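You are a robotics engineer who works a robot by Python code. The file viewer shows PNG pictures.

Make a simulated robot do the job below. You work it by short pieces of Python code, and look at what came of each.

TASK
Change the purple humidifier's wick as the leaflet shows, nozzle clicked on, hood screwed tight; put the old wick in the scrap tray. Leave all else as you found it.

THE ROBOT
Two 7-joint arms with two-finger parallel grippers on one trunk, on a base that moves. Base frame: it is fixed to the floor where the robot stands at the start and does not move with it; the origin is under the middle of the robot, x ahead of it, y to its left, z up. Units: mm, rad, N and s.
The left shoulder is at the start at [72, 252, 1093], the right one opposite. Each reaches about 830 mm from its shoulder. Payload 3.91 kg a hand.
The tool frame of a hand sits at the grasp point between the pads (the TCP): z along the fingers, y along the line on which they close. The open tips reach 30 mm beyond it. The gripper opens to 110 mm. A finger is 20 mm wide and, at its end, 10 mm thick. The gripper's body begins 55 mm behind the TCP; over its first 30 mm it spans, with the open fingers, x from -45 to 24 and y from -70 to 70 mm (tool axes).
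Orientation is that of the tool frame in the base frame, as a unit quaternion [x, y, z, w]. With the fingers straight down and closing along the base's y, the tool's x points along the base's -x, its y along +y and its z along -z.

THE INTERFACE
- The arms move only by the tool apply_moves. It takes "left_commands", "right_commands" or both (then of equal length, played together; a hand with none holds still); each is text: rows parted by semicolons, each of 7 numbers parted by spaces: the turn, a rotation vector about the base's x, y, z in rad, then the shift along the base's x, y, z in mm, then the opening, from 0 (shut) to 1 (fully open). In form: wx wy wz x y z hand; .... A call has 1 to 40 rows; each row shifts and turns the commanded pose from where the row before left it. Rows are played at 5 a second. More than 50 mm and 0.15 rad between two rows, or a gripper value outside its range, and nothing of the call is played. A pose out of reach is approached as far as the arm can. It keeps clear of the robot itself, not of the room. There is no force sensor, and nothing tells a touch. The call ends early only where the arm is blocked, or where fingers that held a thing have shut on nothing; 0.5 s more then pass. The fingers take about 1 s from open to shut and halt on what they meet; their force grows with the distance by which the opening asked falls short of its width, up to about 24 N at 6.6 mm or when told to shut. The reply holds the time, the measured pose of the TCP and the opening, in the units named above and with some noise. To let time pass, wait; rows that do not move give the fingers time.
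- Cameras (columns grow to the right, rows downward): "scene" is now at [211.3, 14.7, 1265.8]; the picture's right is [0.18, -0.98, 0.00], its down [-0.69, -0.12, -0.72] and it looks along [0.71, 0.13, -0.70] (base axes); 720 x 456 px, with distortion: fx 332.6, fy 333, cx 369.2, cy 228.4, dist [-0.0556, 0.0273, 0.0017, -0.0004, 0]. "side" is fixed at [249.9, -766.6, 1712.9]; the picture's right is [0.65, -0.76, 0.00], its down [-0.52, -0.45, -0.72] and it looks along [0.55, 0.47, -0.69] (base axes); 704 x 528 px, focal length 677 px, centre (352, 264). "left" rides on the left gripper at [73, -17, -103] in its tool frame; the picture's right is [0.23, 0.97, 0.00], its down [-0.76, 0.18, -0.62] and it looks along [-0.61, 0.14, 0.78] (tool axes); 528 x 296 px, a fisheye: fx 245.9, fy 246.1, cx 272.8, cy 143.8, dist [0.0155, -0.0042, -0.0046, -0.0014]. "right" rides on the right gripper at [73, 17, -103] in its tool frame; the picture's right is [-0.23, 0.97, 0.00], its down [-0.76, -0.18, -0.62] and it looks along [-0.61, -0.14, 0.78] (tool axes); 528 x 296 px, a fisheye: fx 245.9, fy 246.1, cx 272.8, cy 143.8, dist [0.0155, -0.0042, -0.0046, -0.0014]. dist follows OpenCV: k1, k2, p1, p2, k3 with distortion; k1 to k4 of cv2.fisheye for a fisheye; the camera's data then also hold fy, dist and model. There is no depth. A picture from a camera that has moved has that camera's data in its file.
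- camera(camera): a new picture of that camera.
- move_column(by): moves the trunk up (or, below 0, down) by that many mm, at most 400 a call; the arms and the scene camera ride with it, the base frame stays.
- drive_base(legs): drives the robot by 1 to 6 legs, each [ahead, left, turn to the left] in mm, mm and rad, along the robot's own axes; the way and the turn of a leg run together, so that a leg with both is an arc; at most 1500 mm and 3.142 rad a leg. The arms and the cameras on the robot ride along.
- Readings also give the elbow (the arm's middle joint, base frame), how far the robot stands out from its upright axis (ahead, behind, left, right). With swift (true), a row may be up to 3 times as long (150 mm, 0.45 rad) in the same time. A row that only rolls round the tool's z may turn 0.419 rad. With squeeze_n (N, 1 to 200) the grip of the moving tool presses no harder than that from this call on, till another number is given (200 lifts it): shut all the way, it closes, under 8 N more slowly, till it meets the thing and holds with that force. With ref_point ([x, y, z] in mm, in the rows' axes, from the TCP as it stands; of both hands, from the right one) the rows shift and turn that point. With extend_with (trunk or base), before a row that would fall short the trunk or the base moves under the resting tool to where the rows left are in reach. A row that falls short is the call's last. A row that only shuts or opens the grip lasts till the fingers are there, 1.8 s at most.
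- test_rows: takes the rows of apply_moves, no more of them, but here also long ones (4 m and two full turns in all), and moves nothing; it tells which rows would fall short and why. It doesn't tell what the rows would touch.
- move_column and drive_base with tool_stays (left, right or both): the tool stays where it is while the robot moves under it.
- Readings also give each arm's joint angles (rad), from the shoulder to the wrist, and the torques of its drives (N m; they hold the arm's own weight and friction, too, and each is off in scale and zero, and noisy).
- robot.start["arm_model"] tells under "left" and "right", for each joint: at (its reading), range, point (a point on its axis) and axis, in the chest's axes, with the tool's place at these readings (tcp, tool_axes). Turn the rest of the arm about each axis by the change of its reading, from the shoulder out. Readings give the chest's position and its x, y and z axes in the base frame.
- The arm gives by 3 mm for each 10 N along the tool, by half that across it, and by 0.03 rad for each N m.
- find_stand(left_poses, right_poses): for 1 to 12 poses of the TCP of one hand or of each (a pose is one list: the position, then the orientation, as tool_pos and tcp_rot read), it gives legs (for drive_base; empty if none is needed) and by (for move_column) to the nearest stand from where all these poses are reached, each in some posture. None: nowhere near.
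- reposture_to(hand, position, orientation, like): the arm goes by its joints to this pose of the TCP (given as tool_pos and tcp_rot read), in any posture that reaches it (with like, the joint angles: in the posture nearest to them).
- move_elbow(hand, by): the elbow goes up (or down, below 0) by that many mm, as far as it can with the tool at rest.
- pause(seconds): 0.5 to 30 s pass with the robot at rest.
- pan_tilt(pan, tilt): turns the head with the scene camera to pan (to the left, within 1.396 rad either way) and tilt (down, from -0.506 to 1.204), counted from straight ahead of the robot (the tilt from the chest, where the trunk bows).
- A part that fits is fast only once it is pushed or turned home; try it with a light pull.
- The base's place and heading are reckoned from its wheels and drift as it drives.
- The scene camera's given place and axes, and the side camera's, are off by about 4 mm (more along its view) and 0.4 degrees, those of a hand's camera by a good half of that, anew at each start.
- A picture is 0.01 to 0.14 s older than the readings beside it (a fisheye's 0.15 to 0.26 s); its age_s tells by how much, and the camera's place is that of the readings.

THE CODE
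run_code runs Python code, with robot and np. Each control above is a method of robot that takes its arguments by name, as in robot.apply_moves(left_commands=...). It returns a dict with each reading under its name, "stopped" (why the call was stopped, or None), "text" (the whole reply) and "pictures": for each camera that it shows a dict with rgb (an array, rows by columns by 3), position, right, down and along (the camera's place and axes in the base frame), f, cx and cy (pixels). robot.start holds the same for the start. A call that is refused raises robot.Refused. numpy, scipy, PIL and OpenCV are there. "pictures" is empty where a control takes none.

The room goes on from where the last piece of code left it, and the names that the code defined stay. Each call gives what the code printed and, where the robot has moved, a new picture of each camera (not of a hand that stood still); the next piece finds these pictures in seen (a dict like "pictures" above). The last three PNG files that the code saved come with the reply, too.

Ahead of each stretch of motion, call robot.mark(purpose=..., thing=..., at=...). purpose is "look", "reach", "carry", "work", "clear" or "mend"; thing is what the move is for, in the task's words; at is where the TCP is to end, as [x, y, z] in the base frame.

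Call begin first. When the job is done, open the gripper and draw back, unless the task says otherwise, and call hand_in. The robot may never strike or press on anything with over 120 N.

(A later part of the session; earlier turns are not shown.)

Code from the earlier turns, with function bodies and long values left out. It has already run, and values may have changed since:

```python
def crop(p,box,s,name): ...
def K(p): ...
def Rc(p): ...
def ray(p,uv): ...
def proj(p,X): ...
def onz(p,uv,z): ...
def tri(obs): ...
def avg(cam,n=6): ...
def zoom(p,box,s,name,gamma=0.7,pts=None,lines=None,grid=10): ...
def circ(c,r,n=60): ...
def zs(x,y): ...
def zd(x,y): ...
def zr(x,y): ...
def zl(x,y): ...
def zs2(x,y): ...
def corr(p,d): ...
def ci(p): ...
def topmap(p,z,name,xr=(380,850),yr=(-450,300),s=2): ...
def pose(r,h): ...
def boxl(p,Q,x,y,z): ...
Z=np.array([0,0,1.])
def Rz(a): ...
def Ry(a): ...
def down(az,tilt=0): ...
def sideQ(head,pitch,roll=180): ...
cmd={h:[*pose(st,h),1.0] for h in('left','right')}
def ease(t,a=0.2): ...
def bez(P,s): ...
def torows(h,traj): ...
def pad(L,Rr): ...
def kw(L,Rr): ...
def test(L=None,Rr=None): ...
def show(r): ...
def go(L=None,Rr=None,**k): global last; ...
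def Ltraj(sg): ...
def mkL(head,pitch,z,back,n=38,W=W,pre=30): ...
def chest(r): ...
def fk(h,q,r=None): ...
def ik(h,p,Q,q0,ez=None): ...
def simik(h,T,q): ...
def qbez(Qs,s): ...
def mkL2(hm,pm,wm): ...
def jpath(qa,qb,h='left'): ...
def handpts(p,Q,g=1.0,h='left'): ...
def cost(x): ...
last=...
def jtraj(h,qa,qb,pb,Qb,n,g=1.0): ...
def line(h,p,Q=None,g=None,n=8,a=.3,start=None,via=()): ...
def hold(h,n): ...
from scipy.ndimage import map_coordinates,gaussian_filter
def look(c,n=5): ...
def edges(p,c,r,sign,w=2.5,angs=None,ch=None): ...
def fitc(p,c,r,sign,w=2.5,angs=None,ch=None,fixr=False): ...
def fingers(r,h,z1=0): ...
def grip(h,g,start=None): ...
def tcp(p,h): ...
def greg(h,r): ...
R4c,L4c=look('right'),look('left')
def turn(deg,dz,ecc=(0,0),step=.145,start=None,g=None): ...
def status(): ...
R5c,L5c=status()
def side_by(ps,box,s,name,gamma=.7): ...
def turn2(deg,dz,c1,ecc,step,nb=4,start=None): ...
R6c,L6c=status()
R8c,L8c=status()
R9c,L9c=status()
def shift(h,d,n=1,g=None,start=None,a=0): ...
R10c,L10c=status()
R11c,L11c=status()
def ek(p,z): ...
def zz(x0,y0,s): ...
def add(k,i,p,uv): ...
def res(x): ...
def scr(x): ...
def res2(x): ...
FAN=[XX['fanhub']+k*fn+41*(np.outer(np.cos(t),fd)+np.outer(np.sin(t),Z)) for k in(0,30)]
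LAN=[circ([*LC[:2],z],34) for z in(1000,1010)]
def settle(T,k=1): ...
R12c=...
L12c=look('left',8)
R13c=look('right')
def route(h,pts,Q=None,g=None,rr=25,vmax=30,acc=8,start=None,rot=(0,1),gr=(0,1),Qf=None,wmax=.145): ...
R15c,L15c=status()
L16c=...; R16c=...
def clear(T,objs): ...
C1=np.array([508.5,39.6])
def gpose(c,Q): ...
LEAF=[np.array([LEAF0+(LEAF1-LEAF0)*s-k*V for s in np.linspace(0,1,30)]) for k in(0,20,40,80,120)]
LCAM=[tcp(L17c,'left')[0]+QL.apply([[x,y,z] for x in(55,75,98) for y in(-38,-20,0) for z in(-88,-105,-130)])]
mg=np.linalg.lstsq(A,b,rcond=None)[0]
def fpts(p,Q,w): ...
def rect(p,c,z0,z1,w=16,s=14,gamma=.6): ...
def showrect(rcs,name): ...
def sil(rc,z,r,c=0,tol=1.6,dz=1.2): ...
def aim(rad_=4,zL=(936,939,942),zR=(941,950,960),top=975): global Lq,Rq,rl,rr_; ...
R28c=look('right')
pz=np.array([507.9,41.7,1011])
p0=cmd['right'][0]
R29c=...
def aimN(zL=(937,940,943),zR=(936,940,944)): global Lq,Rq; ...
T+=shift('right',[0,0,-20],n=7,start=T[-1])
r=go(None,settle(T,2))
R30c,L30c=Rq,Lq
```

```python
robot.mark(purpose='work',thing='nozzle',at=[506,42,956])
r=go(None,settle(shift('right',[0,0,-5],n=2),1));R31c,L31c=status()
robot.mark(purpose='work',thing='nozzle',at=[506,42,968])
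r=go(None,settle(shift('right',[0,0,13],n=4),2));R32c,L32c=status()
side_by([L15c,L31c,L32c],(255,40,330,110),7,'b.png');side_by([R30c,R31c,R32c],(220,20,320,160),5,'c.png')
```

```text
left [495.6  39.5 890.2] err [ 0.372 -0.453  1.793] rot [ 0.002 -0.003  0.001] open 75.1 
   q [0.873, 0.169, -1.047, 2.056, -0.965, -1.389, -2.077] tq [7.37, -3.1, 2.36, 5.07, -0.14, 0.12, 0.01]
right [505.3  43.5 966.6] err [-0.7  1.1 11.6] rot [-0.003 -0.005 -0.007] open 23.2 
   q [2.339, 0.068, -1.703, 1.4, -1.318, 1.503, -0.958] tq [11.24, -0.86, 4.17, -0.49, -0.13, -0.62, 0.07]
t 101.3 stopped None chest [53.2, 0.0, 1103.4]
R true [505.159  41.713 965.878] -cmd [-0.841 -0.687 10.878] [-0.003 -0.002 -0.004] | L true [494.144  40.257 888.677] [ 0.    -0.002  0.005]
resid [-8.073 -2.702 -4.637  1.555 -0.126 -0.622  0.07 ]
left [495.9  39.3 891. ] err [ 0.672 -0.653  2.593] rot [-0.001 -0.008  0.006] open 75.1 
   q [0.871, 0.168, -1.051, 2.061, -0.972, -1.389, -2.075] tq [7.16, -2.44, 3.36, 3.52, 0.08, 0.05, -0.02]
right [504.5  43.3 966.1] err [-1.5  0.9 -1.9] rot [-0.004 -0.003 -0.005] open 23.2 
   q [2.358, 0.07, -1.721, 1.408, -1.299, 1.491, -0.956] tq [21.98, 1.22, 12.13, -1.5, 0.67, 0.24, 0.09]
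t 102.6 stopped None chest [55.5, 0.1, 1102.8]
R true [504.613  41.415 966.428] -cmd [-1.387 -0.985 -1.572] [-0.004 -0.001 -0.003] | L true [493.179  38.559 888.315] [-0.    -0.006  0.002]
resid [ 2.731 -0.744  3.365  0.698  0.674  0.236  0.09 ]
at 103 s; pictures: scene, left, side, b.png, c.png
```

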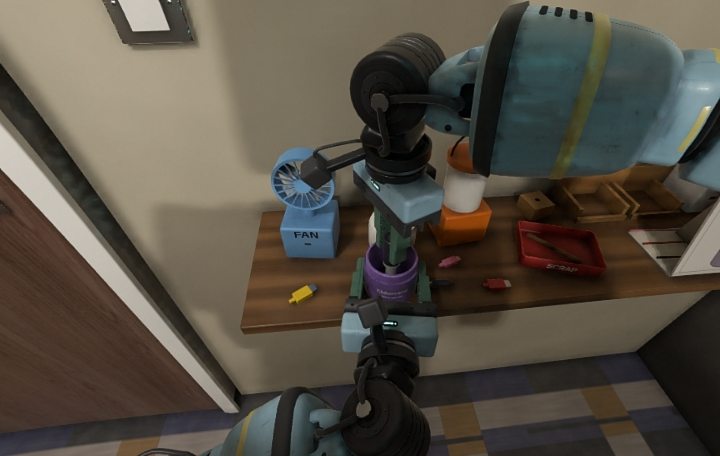

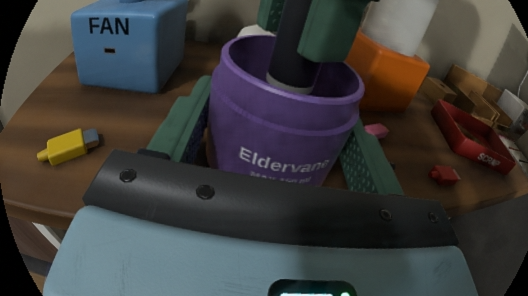

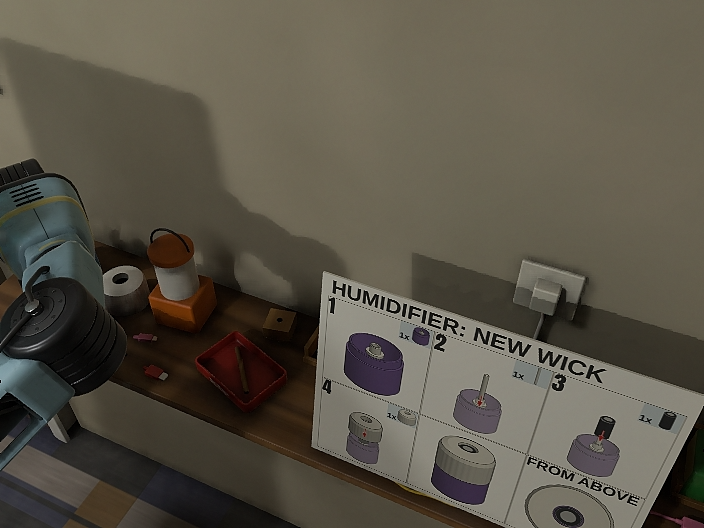

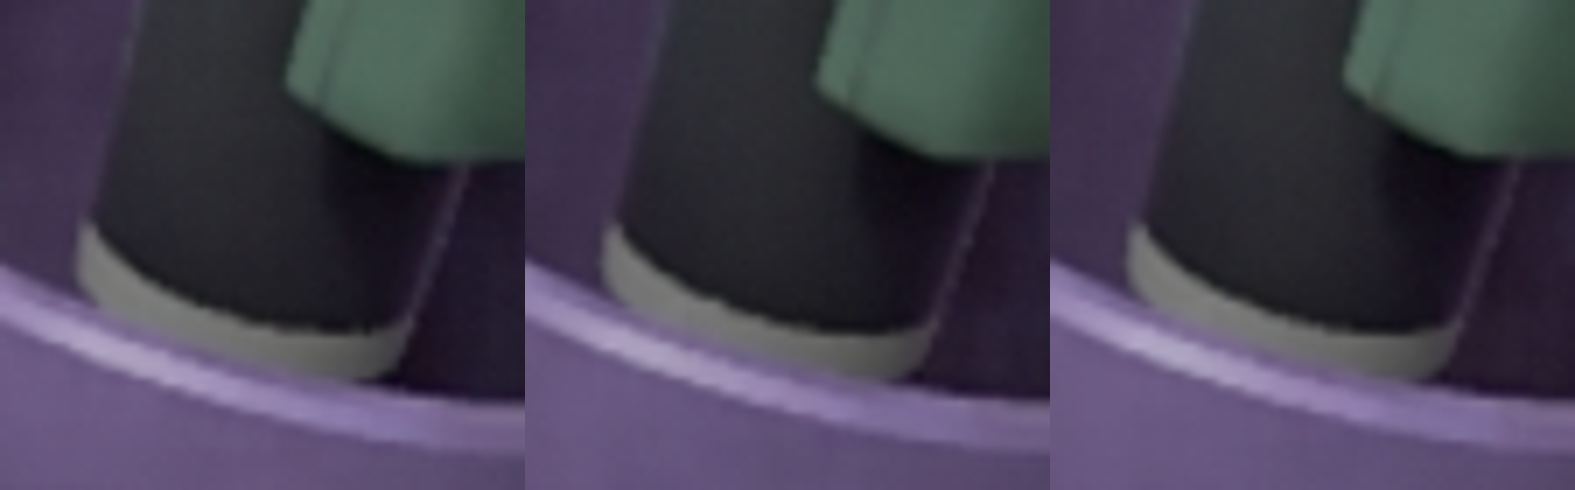

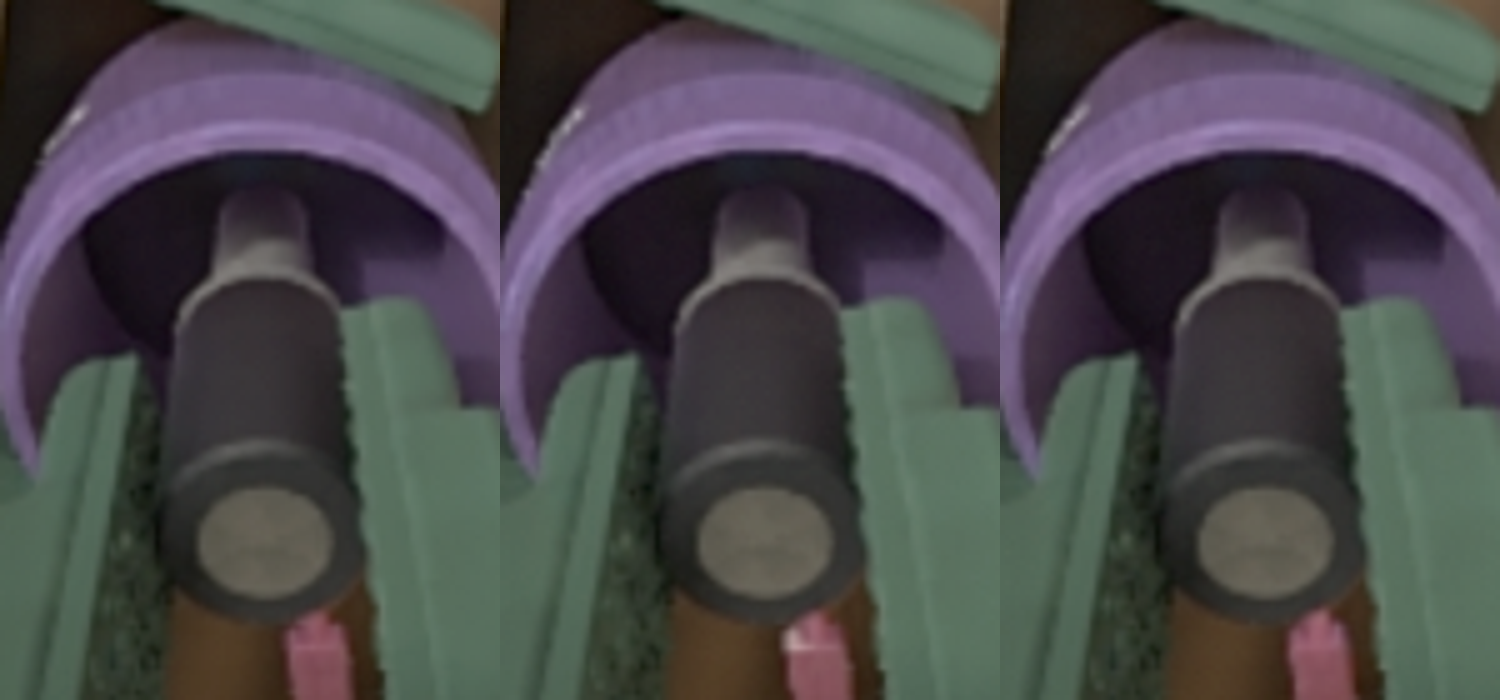

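```python
robot.mark(purpose='clear',thing='nozzle',at=[506,42,966])
T=shift('right',[0,0,-2]);T+=grip('right',.42,T[-1]);r=go(None,T)
p0=cmd['right'][0];pH=np.array([600,50.0,906.])
T=route('right',[[*p0[:2],1012],[*pH[:2],1012],pH],Q=down(220),g=.83,rr=[22,25],vmax=25,acc=6,rot=(.08,.65),gr=(.2,.7))
print(len(T),clear(T,(LAN,FAN,LCAM)));rt=test(None,T)
if 'every row is in reach' in rt['text']:
    robot.mark(purpose='reach',thing='hood',at=pH.round().tolist())
    r=go(None,settle(T,2));R33c,L33c=status()
    for p,dz in((R12c,3.3),(R13c,0),(R33c,3.3),(R33c,5)):
        P_,Q_=tcp(p,'right');c,rr,e=fitc(p,P_+[0,0,dz],13.4,1,w=3);print(Q_.inv().apply(c-P_),rr,c)
    side_by([L12c,L33c],(250,0,360,110),7,'a.png');side_by([R12c,R33c],(170,0,390,200),3.5,'b.png')
```

```text
left [496.3  39.4 890.7] err [ 1.072 -0.553  2.293] rot [ 0.004 -0.004  0.003] open 75.1 
   q [0.873, 0.168, -1.049, 2.059, -0.967, -1.391, -2.08] tq [6.98, -2.26, 3.04, 4.15, 0.08, 0.08, 0.12]
right [506.4  43.3 965.7] err [ 0.4  0.9 -0.3] rot [-0.004 -0.003 -0.005] open 45.7 
   q [2.356, 0.066, -1.721, 1.401, -1.299, 1.491, -0.962] tq [19.0, 1.39, 9.05, -1.74, 0.04, 0.03, 0.08]
t 104.0 stopped None chest [55.0, 0.1, 1102.9]
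20 [14. 27. 43.]
every row is in reach
left [496.4  39.4 890.7] err [ 1.172 -0.553  2.293] rot [ 0.002 -0.003  0.001] open 75.1 
   q [0.873, 0.168, -1.049, 2.059, -0.967, -1.391, -2.08] tq [6.98, -2.58, 3.09, 4.21, 0.13, -0.06, 0.04]
right [599.9  48.8 906.4] err [-0.1 -1.2  0.4] rot [ 0.001 -0.004 -0.004] open 90.8 
   q [2.147, -0.115, -1.658, 0.846, -1.478, 1.532, -2.876] tq [21.43, 0.07, 7.62, -0.35, 0.14, 0.13, 0.08]
t 108.5 stopped None chest [55.0, 0.1, 1102.9]
R true [599.228  48.226 907.065] -cmd [-0.772 -1.774  1.065] [-0.004 -0.003 -0.005] | L true [494.629  38.846 889.075] [ 0.003 -0.003  0.003]
resid [-0.343 -0.38   0.764  0.439  0.144  0.131  0.08 ]
[-0.142 -0.043 -3.3  ] 13.22020817134658 [600.057  49.375 914.092]
[ 0.234 -0.123  0.001] 13.430212248592342 [599.944  48.154 910.874]
[ 0.535 -0.112 -3.299] 13.330906525889947 [598.878  47.813 910.365]
[ 1.734  0.172 -5.   ] 13.101414771532452 [597.769  47.272 912.065]
at 109 s; pictures: scene, right, left, side, a.png, b.png
```

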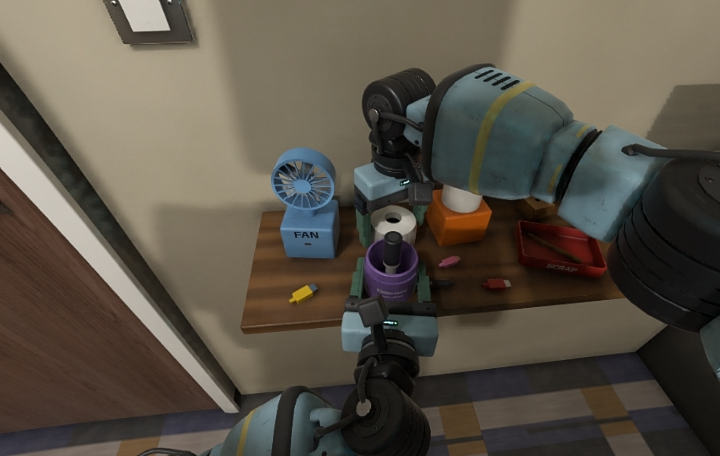

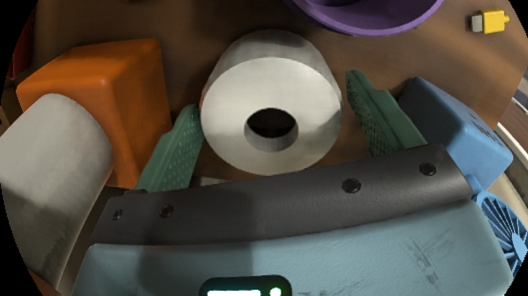

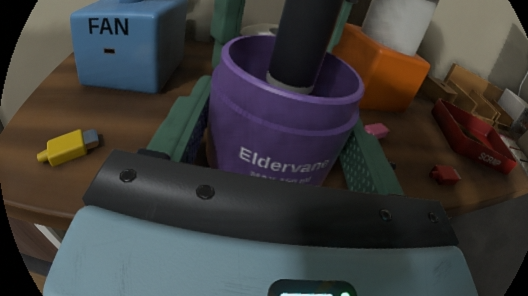

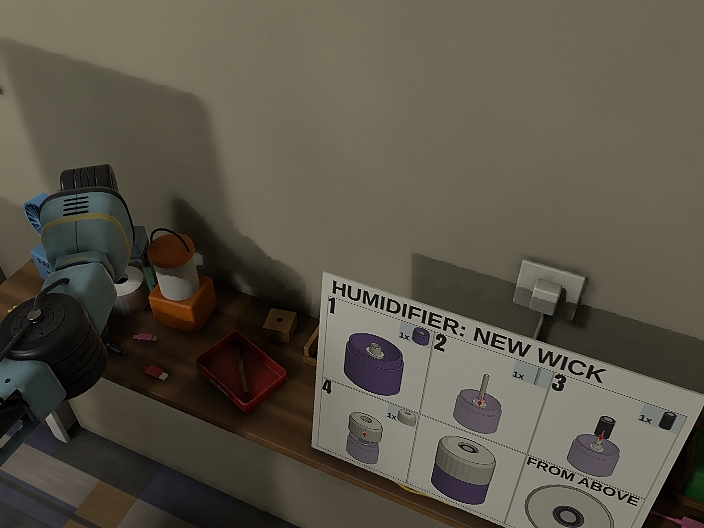

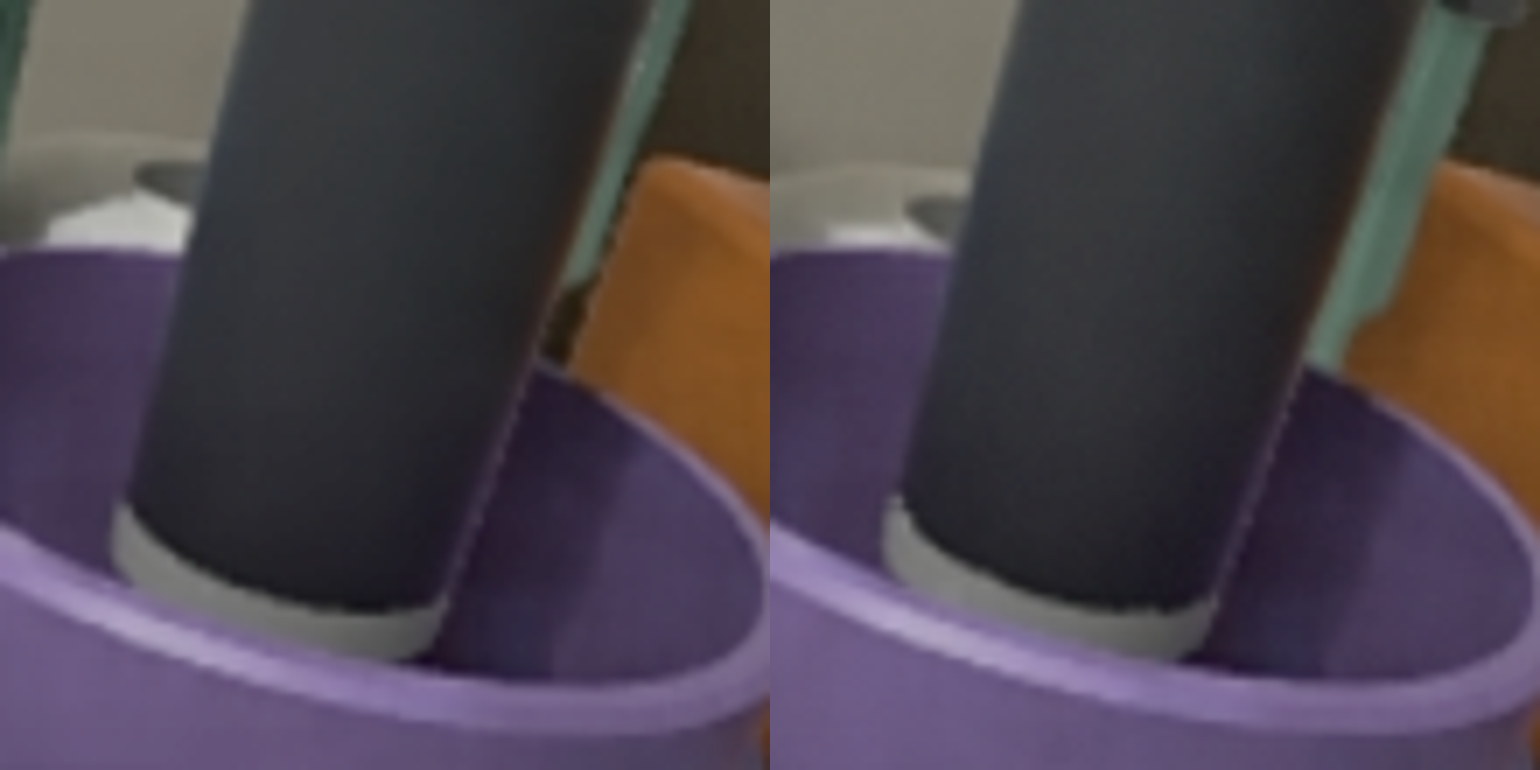

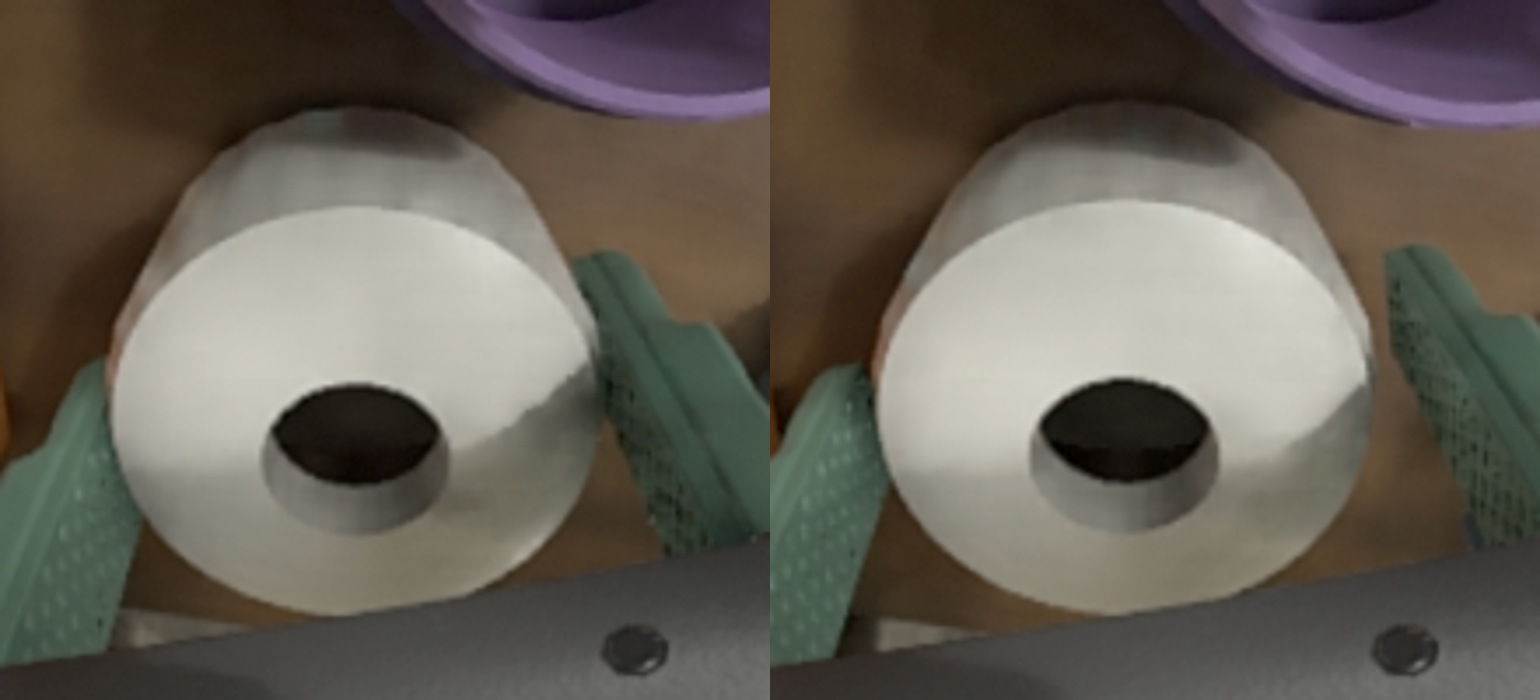

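```python
T=shift('right',[-.6,-.5,0],g=.78);T+=grip('right',0,T[-1])
r=go(None,settle(T,2));R34c=look('right')
p0=cmd['right'][0];ph=np.array([506.8,39.8,977])
T=route('right',[[*p0[:2],1028],[*ph[:2],1028],ph],Q=down(241),rr=[28,20],vmax=25,acc=4,rot=(.55,.9))
print(len(T),clear(T,(LAN,FAN,LCAM)));rt=test(None,T)
if 74<r['right_opening']<79 and 'every row is in reach' in rt['text']:
    robot.mark(purpose='carry',thing='hood',at=ph.round().tolist())
    r=go(None,settle(T,2));R35c,L35c=status()
    def aimH(Lq,Rq,zh=(935,940)):
        cL=onz(Lq,np.array([297.6,53.5]),927)
        rl,rr_=rect(Lq,cL,870,965,w=48,s=8),rect(Rq,cL,870,965,w=48,s=8);showrect([rl,rr_],'a.png')
    aimH(L35c,R35c);side_by([R11c,R35c],(170,0,390,200),3.5,'b.png');side_by([L11c,L35c],(190,0,410,200),3.5,'c.png')
```

```text
left [496.4  39.4 890.7] err [ 1.172 -0.553  2.293] rot [ 0.002 -0.003  0.001] open 75.1 
   q [0.873, 0.168, -1.049, 2.059, -0.967, -1.391, -2.08] tq [7.08, -2.56, 3.03, 4.17, 0.14, -0.02, 0.07]
right [598.1  49.4 905.8] err [-1.3 -0.1 -0.2] rot [-0.001 -0.004 -0.004] open 76.4 
   q [2.147, -0.11, -1.658, 0.859, -1.48, 1.531, -2.869] tq [22.01, 0.14, 7.91, -0.59, 0.13, 0.09, 0.1]
t 109.9 stopped None chest [55.1, 0.1, 1102.9]
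17 [14. 27. 48.]
every row is in reach
left [495.6  38.  890.9] err [ 0.372 -1.953  2.493] rot [ 0.002 -0.003  0.001] open 75.1 
   q [0.873, 0.168, -1.049, 2.059, -0.967, -1.389, -2.08] tq [7.01, -2.75, 3.23, 4.38, 0.13, -0.09, 0.11]
right [507.7  39.6 977.6] err [ 0.9 -0.2  0.6] rot [ 0.003 -0.001 -0.001] open 76.4 
   q [2.276, 0.086, -1.578, 1.398, -1.398, 1.606, -2.89] tq [20.25, 0.05, 9.85, -0.54, 0.24, 0.15, 0.1]
t 113.8 stopped None chest [55.1, 0.1, 1102.8]
R true [506.72   39.285 978.016] -cmd [-0.08  -0.515  1.016] [ 0.003  0.001 -0.001] | L true [494.737  38.89  889.088] [ 0.003 -0.003  0.002]
resid [ 0.797 -1.26   0.862  0.774  0.24   0.152  0.1  ]
at 114 s; pictures: scene, right, side, a.png, b.png, c.png
```

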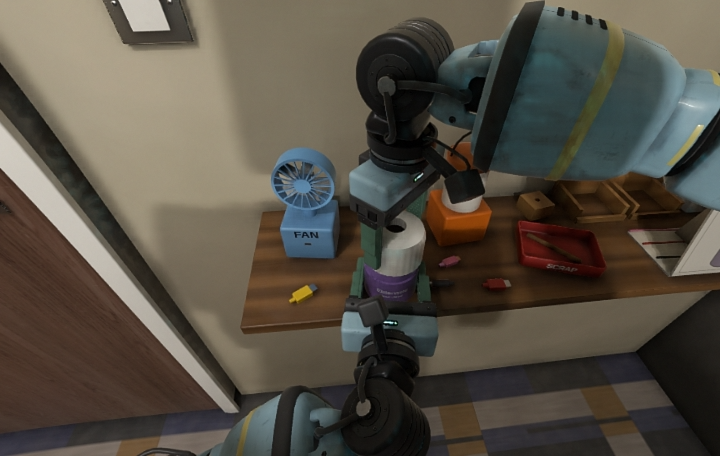

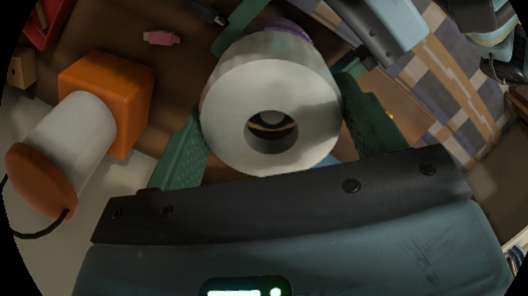

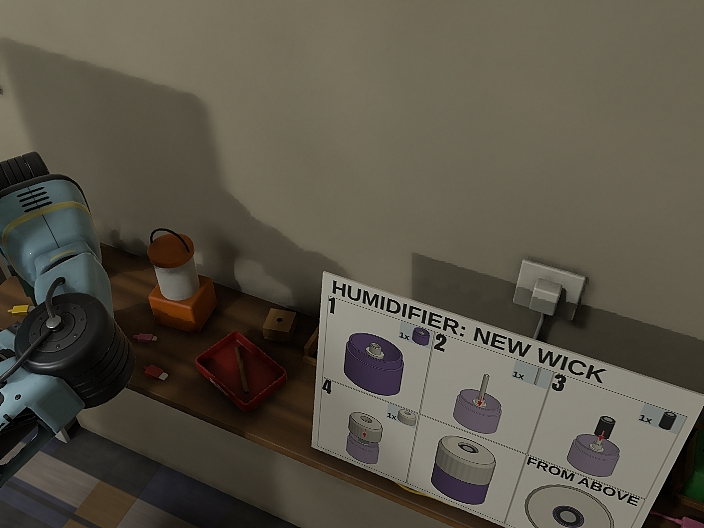

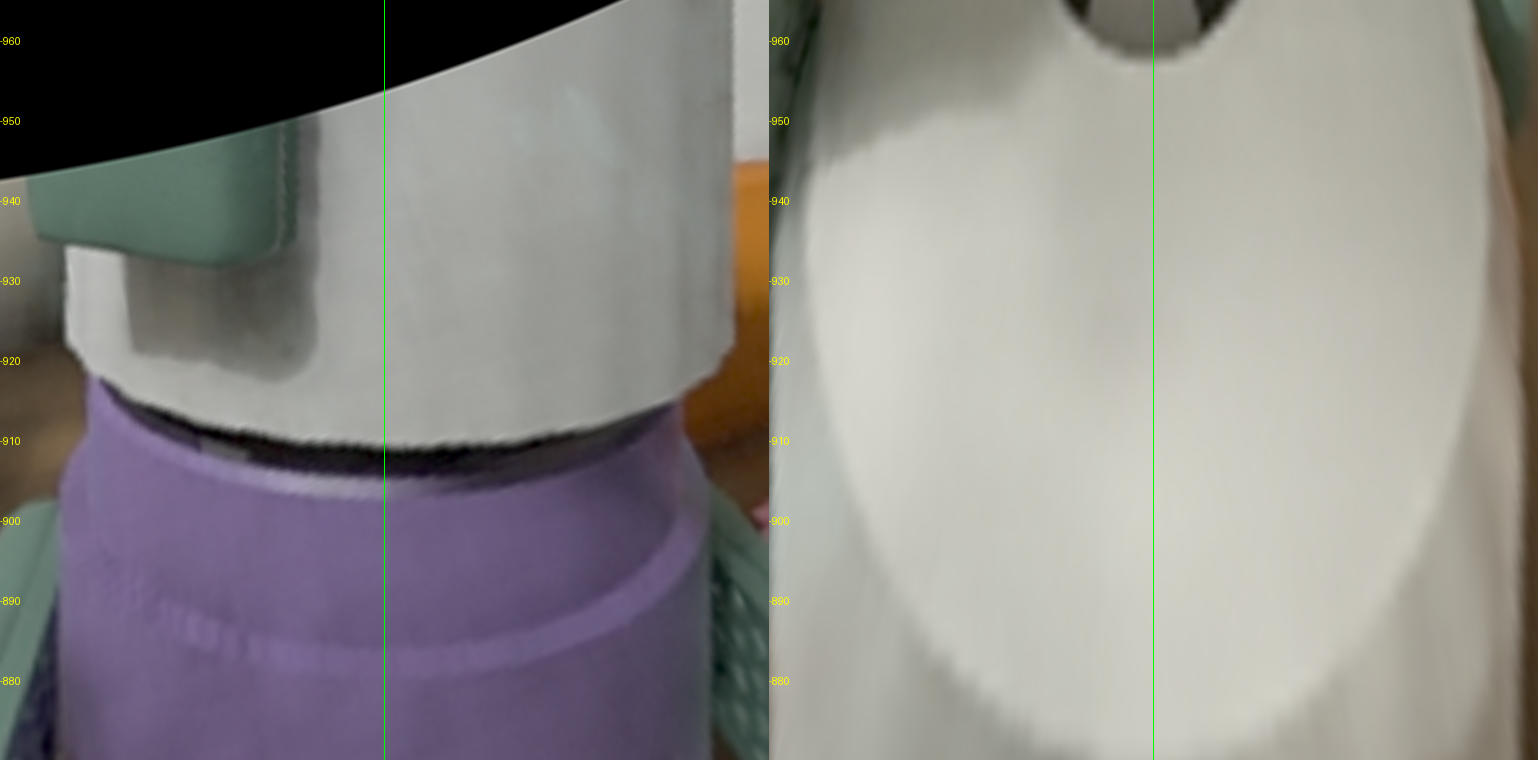

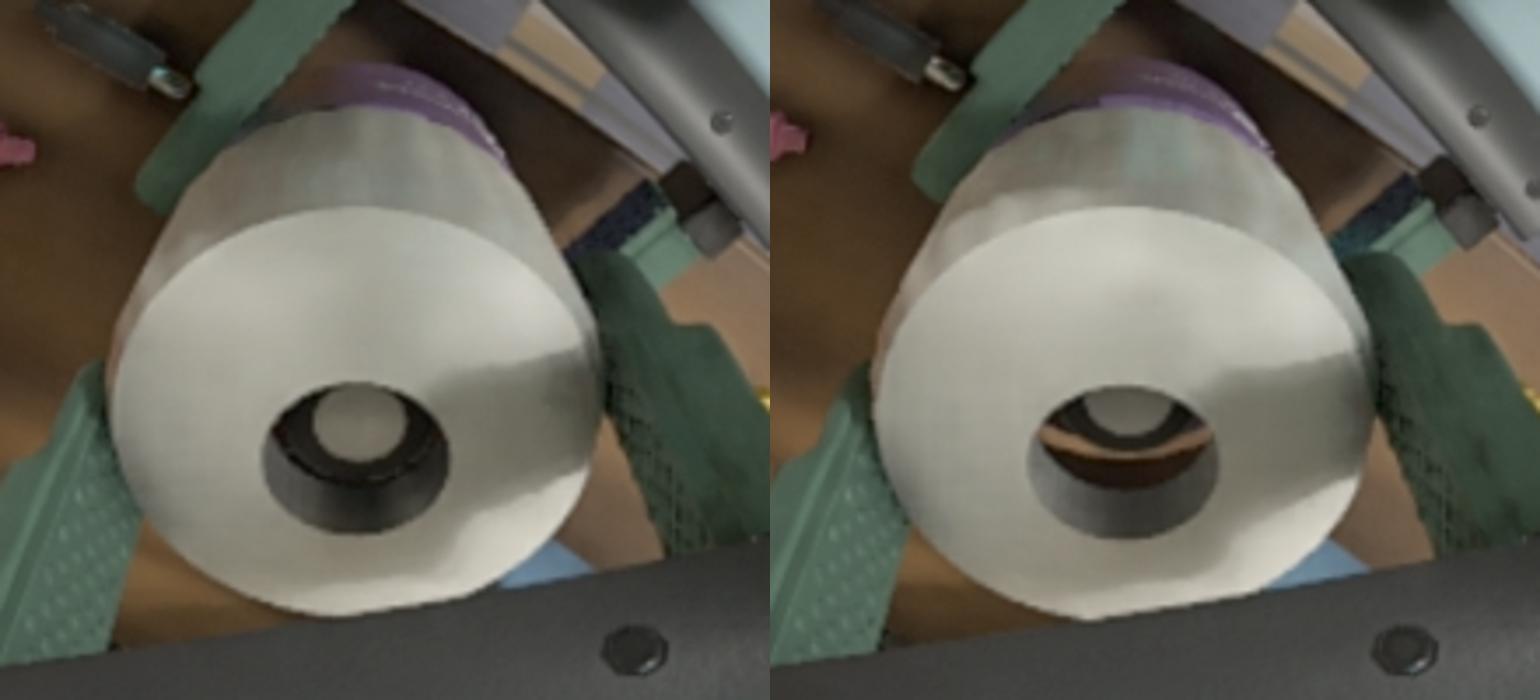

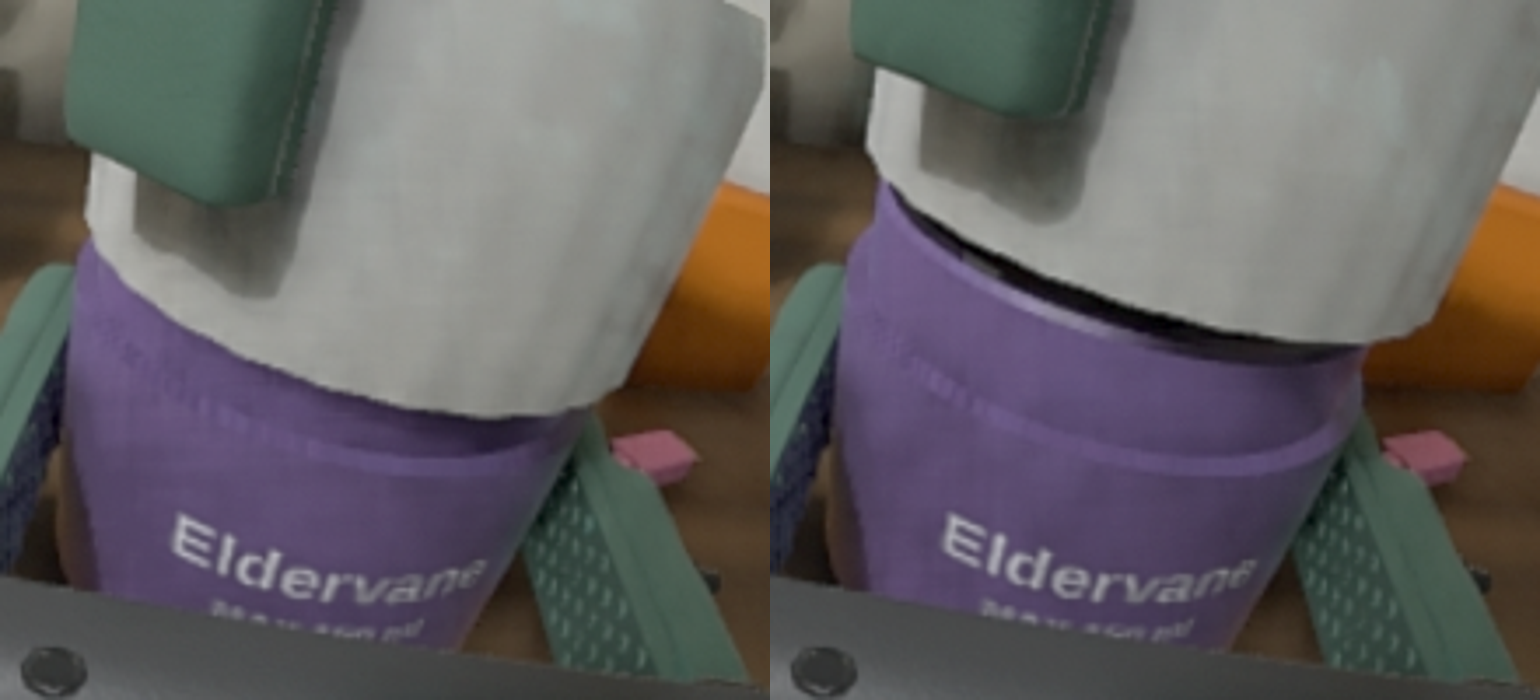

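```python
robot.mark(purpose='carry',thing='hood',at=[507,41,961])
T=shift('right',[.5,1.7,-2],n=2);T+=shift('right',[0,0,-14],n=5,start=T[-1])
r=go(None,settle(T,1));R36c,L36c=status()
side_by([R10c,R36c],(170,0,390,200),3.5,'b.png');side_by([L10c,L36c],(190,0,410,200),3.5,'c.png')
```

```text
left [495.5  37.8 890.8] err [ 0.272 -2.153  2.393] rot [ 0.004 -0.004  0.003] open 75.1 
   q [0.873, 0.168, -1.049, 2.058, -0.969, -1.389, -2.077] tq [7.24, -2.52, 3.42, 4.07, 0.05, -0.09, 0.12]
right [506.7  41.  963.6] err [-0.6 -0.5  2.6] rot [-0.001 -0.003 -0.001] open 76.4 
   q [2.255, 0.084, -1.593, 1.405, -1.421, 1.587, -2.883] tq [17.89, 0.12, 8.76, -0.7, 0.24, 0.22, 0.08]
t 115.5 stopped None chest [55.1, 0.1, 1102.8]
R true [505.724  39.8   962.858] -cmd [-1.576 -1.7    1.858] [-0.    -0.003 -0.   ] | L true [494.773  38.594 888.133] [ 0.002 -0.003  0.004]
resid [-1.588 -1.045 -0.271  0.495  0.244  0.22   0.08 ]
at 116 s; pictures: scene, right, side, b.png, c.png
```

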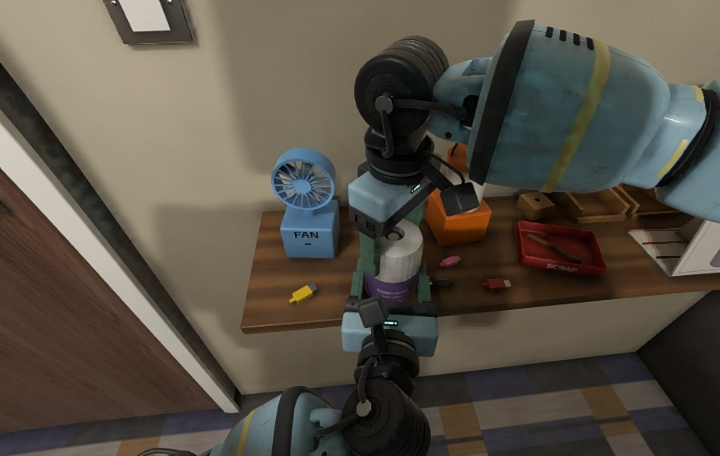

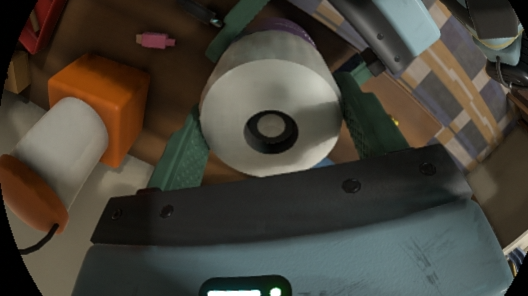

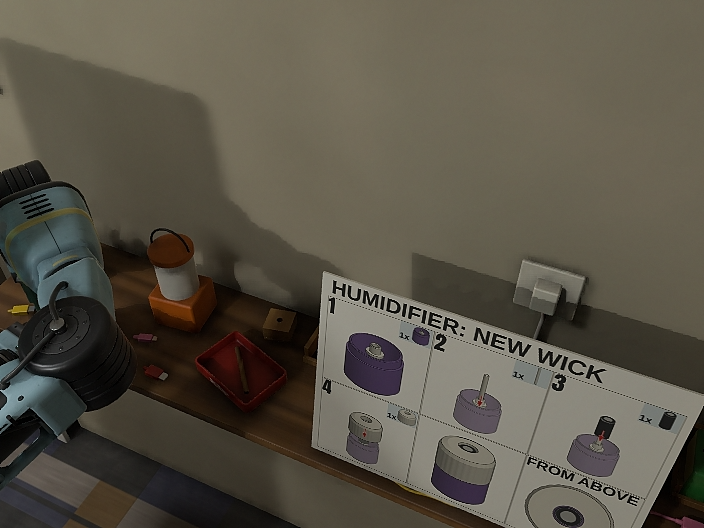

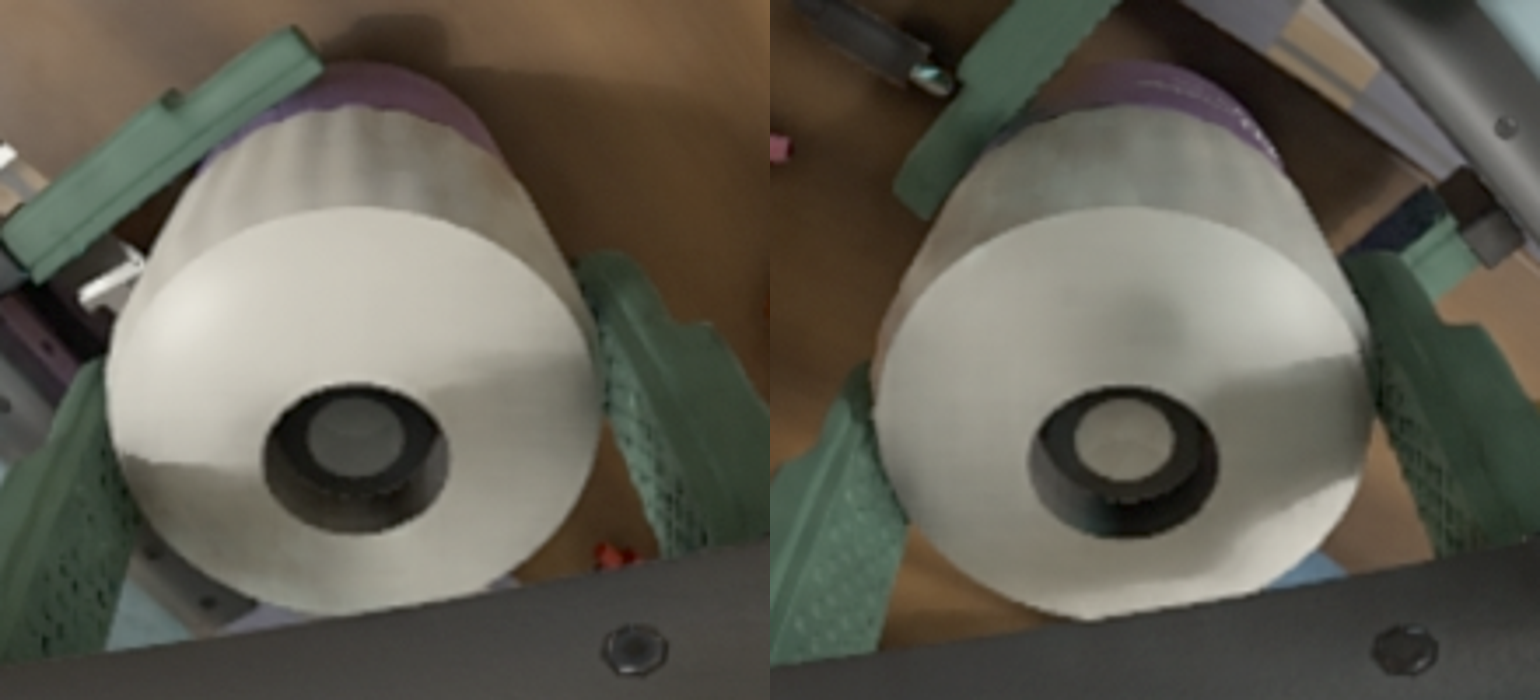

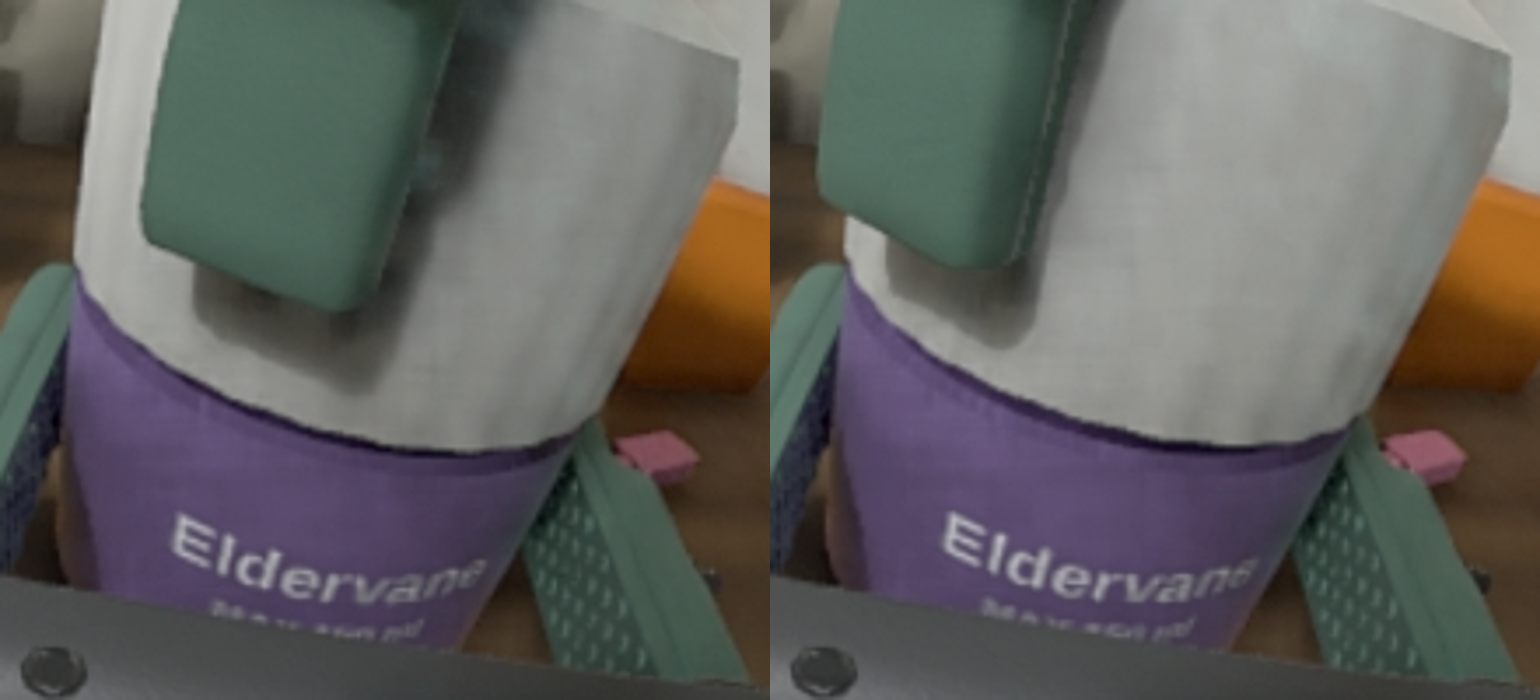

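```python
robot.mark(purpose='work',thing='hood',at=[507,41,958])
T=shift('right',[0,-.5,-3]);T+=turn(-329,0,step=.415,start=T[-1])
r=go(None,settle(T,1));R37c,L37c=status()
side_by([R36c,R37c],(170,0,390,200),3.5,'b.png');side_by([L36c,L37c,L9c],(230,95,360,180),4.2,'c.png')
```

```text
left [495.5  38.3 890.8] err [ 0.272 -1.653  2.393] rot [ 0.003 -0.007  0.001] open 75.1 
   q [0.873, 0.169, -1.049, 2.058, -0.97, -1.388, -2.075] tq [6.91, -2.79, 2.9, 4.53, 0.19, 0.02, -0.03]
right [506.6  40.3 961.3] err [-0.7 -0.7  3.3] rot [ 0.004 -0.004 -0.004] open 76.4 
   q [2.615, -0.019, -2.093, 1.408, -0.935, 1.203, 2.707] tq [16.36, 1.86, 6.61, -2.74, 0.44, 0.34, 0.18]
t 119.0 stopped None chest [53.6, 1.8, 1102.2]
R true [506.336  39.773 960.851] -cmd [-0.964 -1.227  2.851] [ 0.004 -0.006 -0.003] | L true [494.857  38.989 888.137] [ 0.002 -0.004  0.004]
resid [-2.252 -2.229 -0.244  1.917  0.444  0.343  0.18 ]
at 119 s; pictures: scene, right, side, b.png, c.png
```

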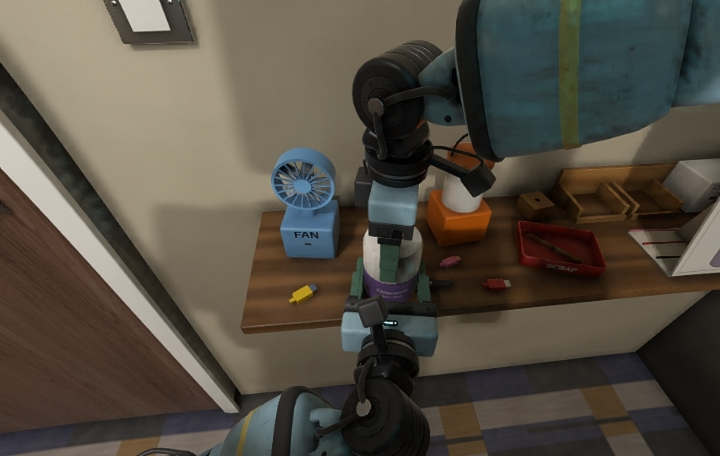

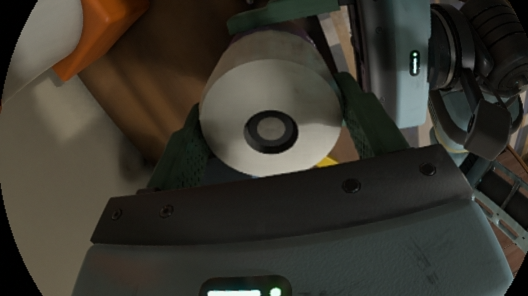

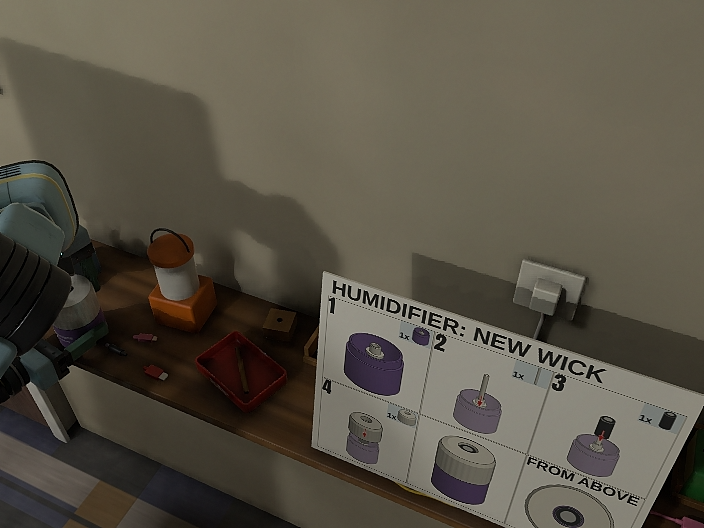

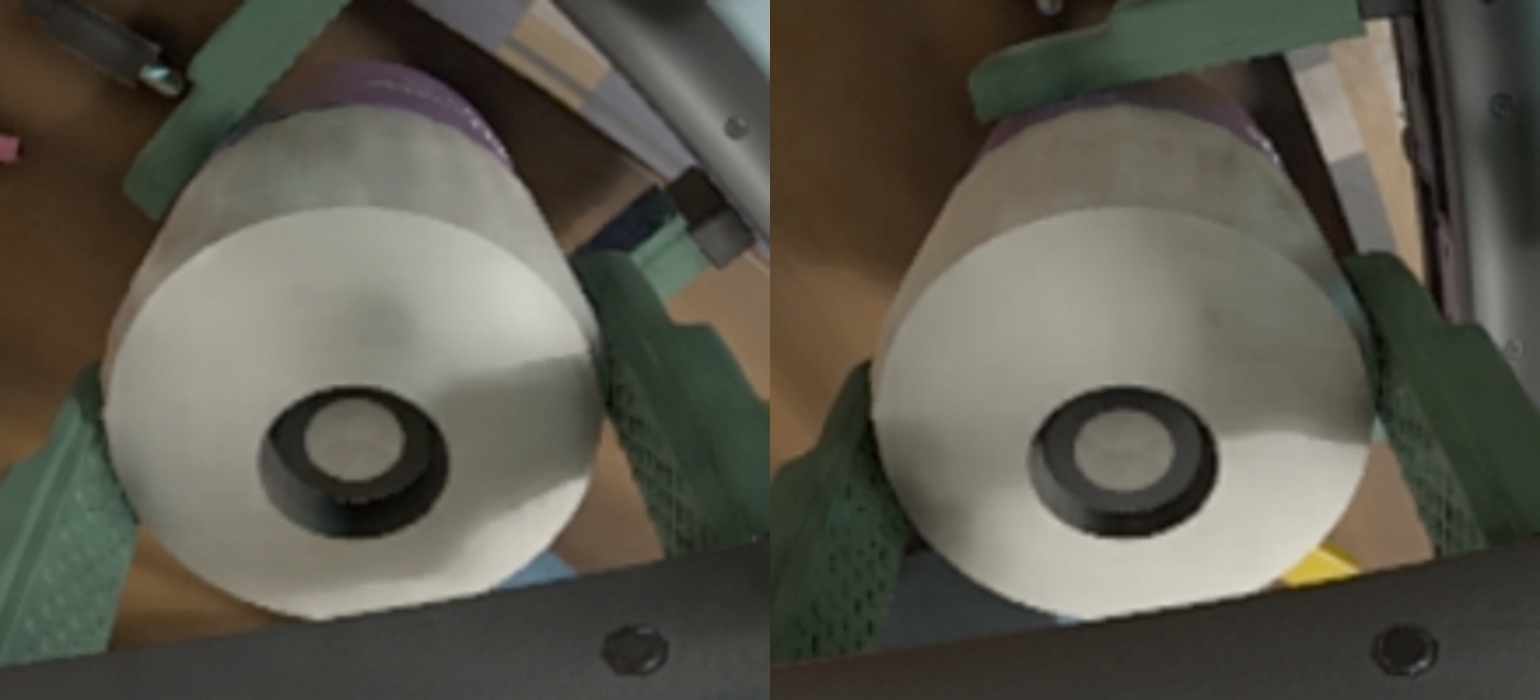

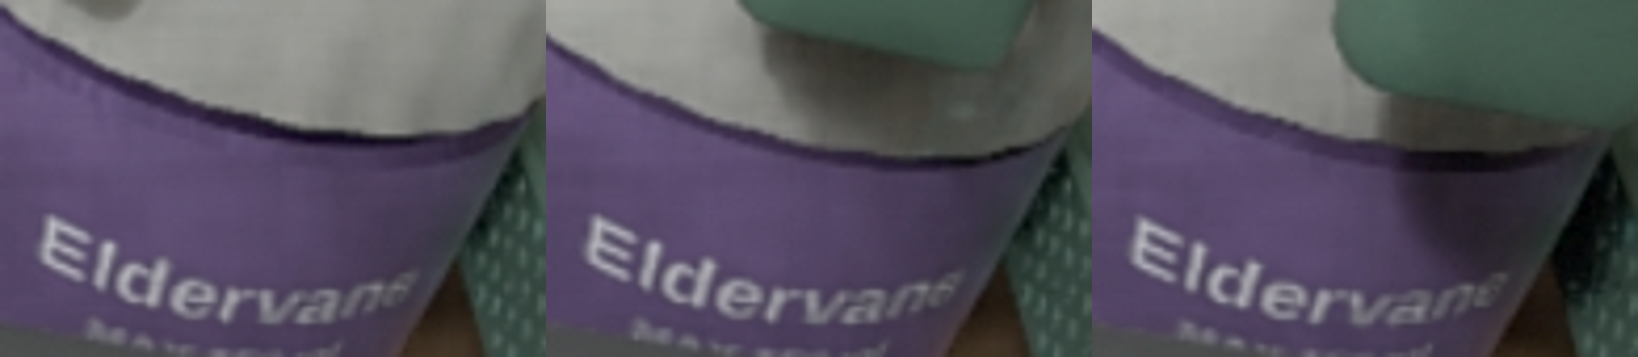

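```python
def seam(p):
    g=p['rgb'].astype(float)[:,:,1];o=[]
    for u in range(285,325,2):
        col=g[:,u];vs=np.arange(118,142,.1);v=map_coordinates(col,[vs],order=3);k=np.argmin(np.gradient(np.log(v+10)));o.append(vs[k])
    return np.array(o)
s0=seam(L4c)
for nm,p in(('90',L5c),('325',L6c),('325',L8c),('490',L10c),('seat',L36c),('now',L37c)): print(nm,np.median(s0-seam(p)))
robot.mark(purpose='reach',thing='hood',at=[507,41,959])
T=shift('right',[0,0,1]);T+=grip('right',.84,T[-1]);T+=turn(280,0,step=.415,start=T[-1]);T+=grip('right',0,T[-1])
r=go(None,settle(T,2));R38c,L38c=status();print(np.median(s0-seam(L38c)))
side_by([R37c,R38c],(170,0,390,200),3.5,'b.png')
```

```text
90 1.299999999999926
325 5.09999999999971
325 5.049999999999713
490 7.549999999999571
seat 9.699999999999449
now 3.9999999999997726
left [495.6  38.4 890.8] err [ 0.372 -1.553  2.393] rot [ 0.001 -0.007  0.003] open 75.1 
   q [0.869, 0.171, -1.051, 2.054, -0.972, -1.386, -2.068] tq [6.97, -2.84, 2.72, 4.29, 0.39, 0.27, 0.02]
right [508.4  41.  958.8] err [ 1.1  0.  -0.2] rot [-0.002 -0.004 -0.003] open 76.0 
   q [2.269, 0.08, -1.634, 1.403, -1.398, 1.553, -2.032] tq [18.92, -1.26, 9.75, -0.17, 0.43, -0.39, 0.14]
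t 123.2 stopped None chest [54.5, -0.1, 1105.3]
R true [508.531  39.409 959.712] -cmd [ 1.231 -1.591  0.712] [-0.001 -0.004 -0.004] | L true [495.428  39.391 887.701] [ 0.001 -0.004  0.004]
resid [-0.556 -2.556  0.76   1.231  0.434 -0.391  0.14 ]
3.799999999999784
at 123 s; pictures: scene, right, side, b.png
```

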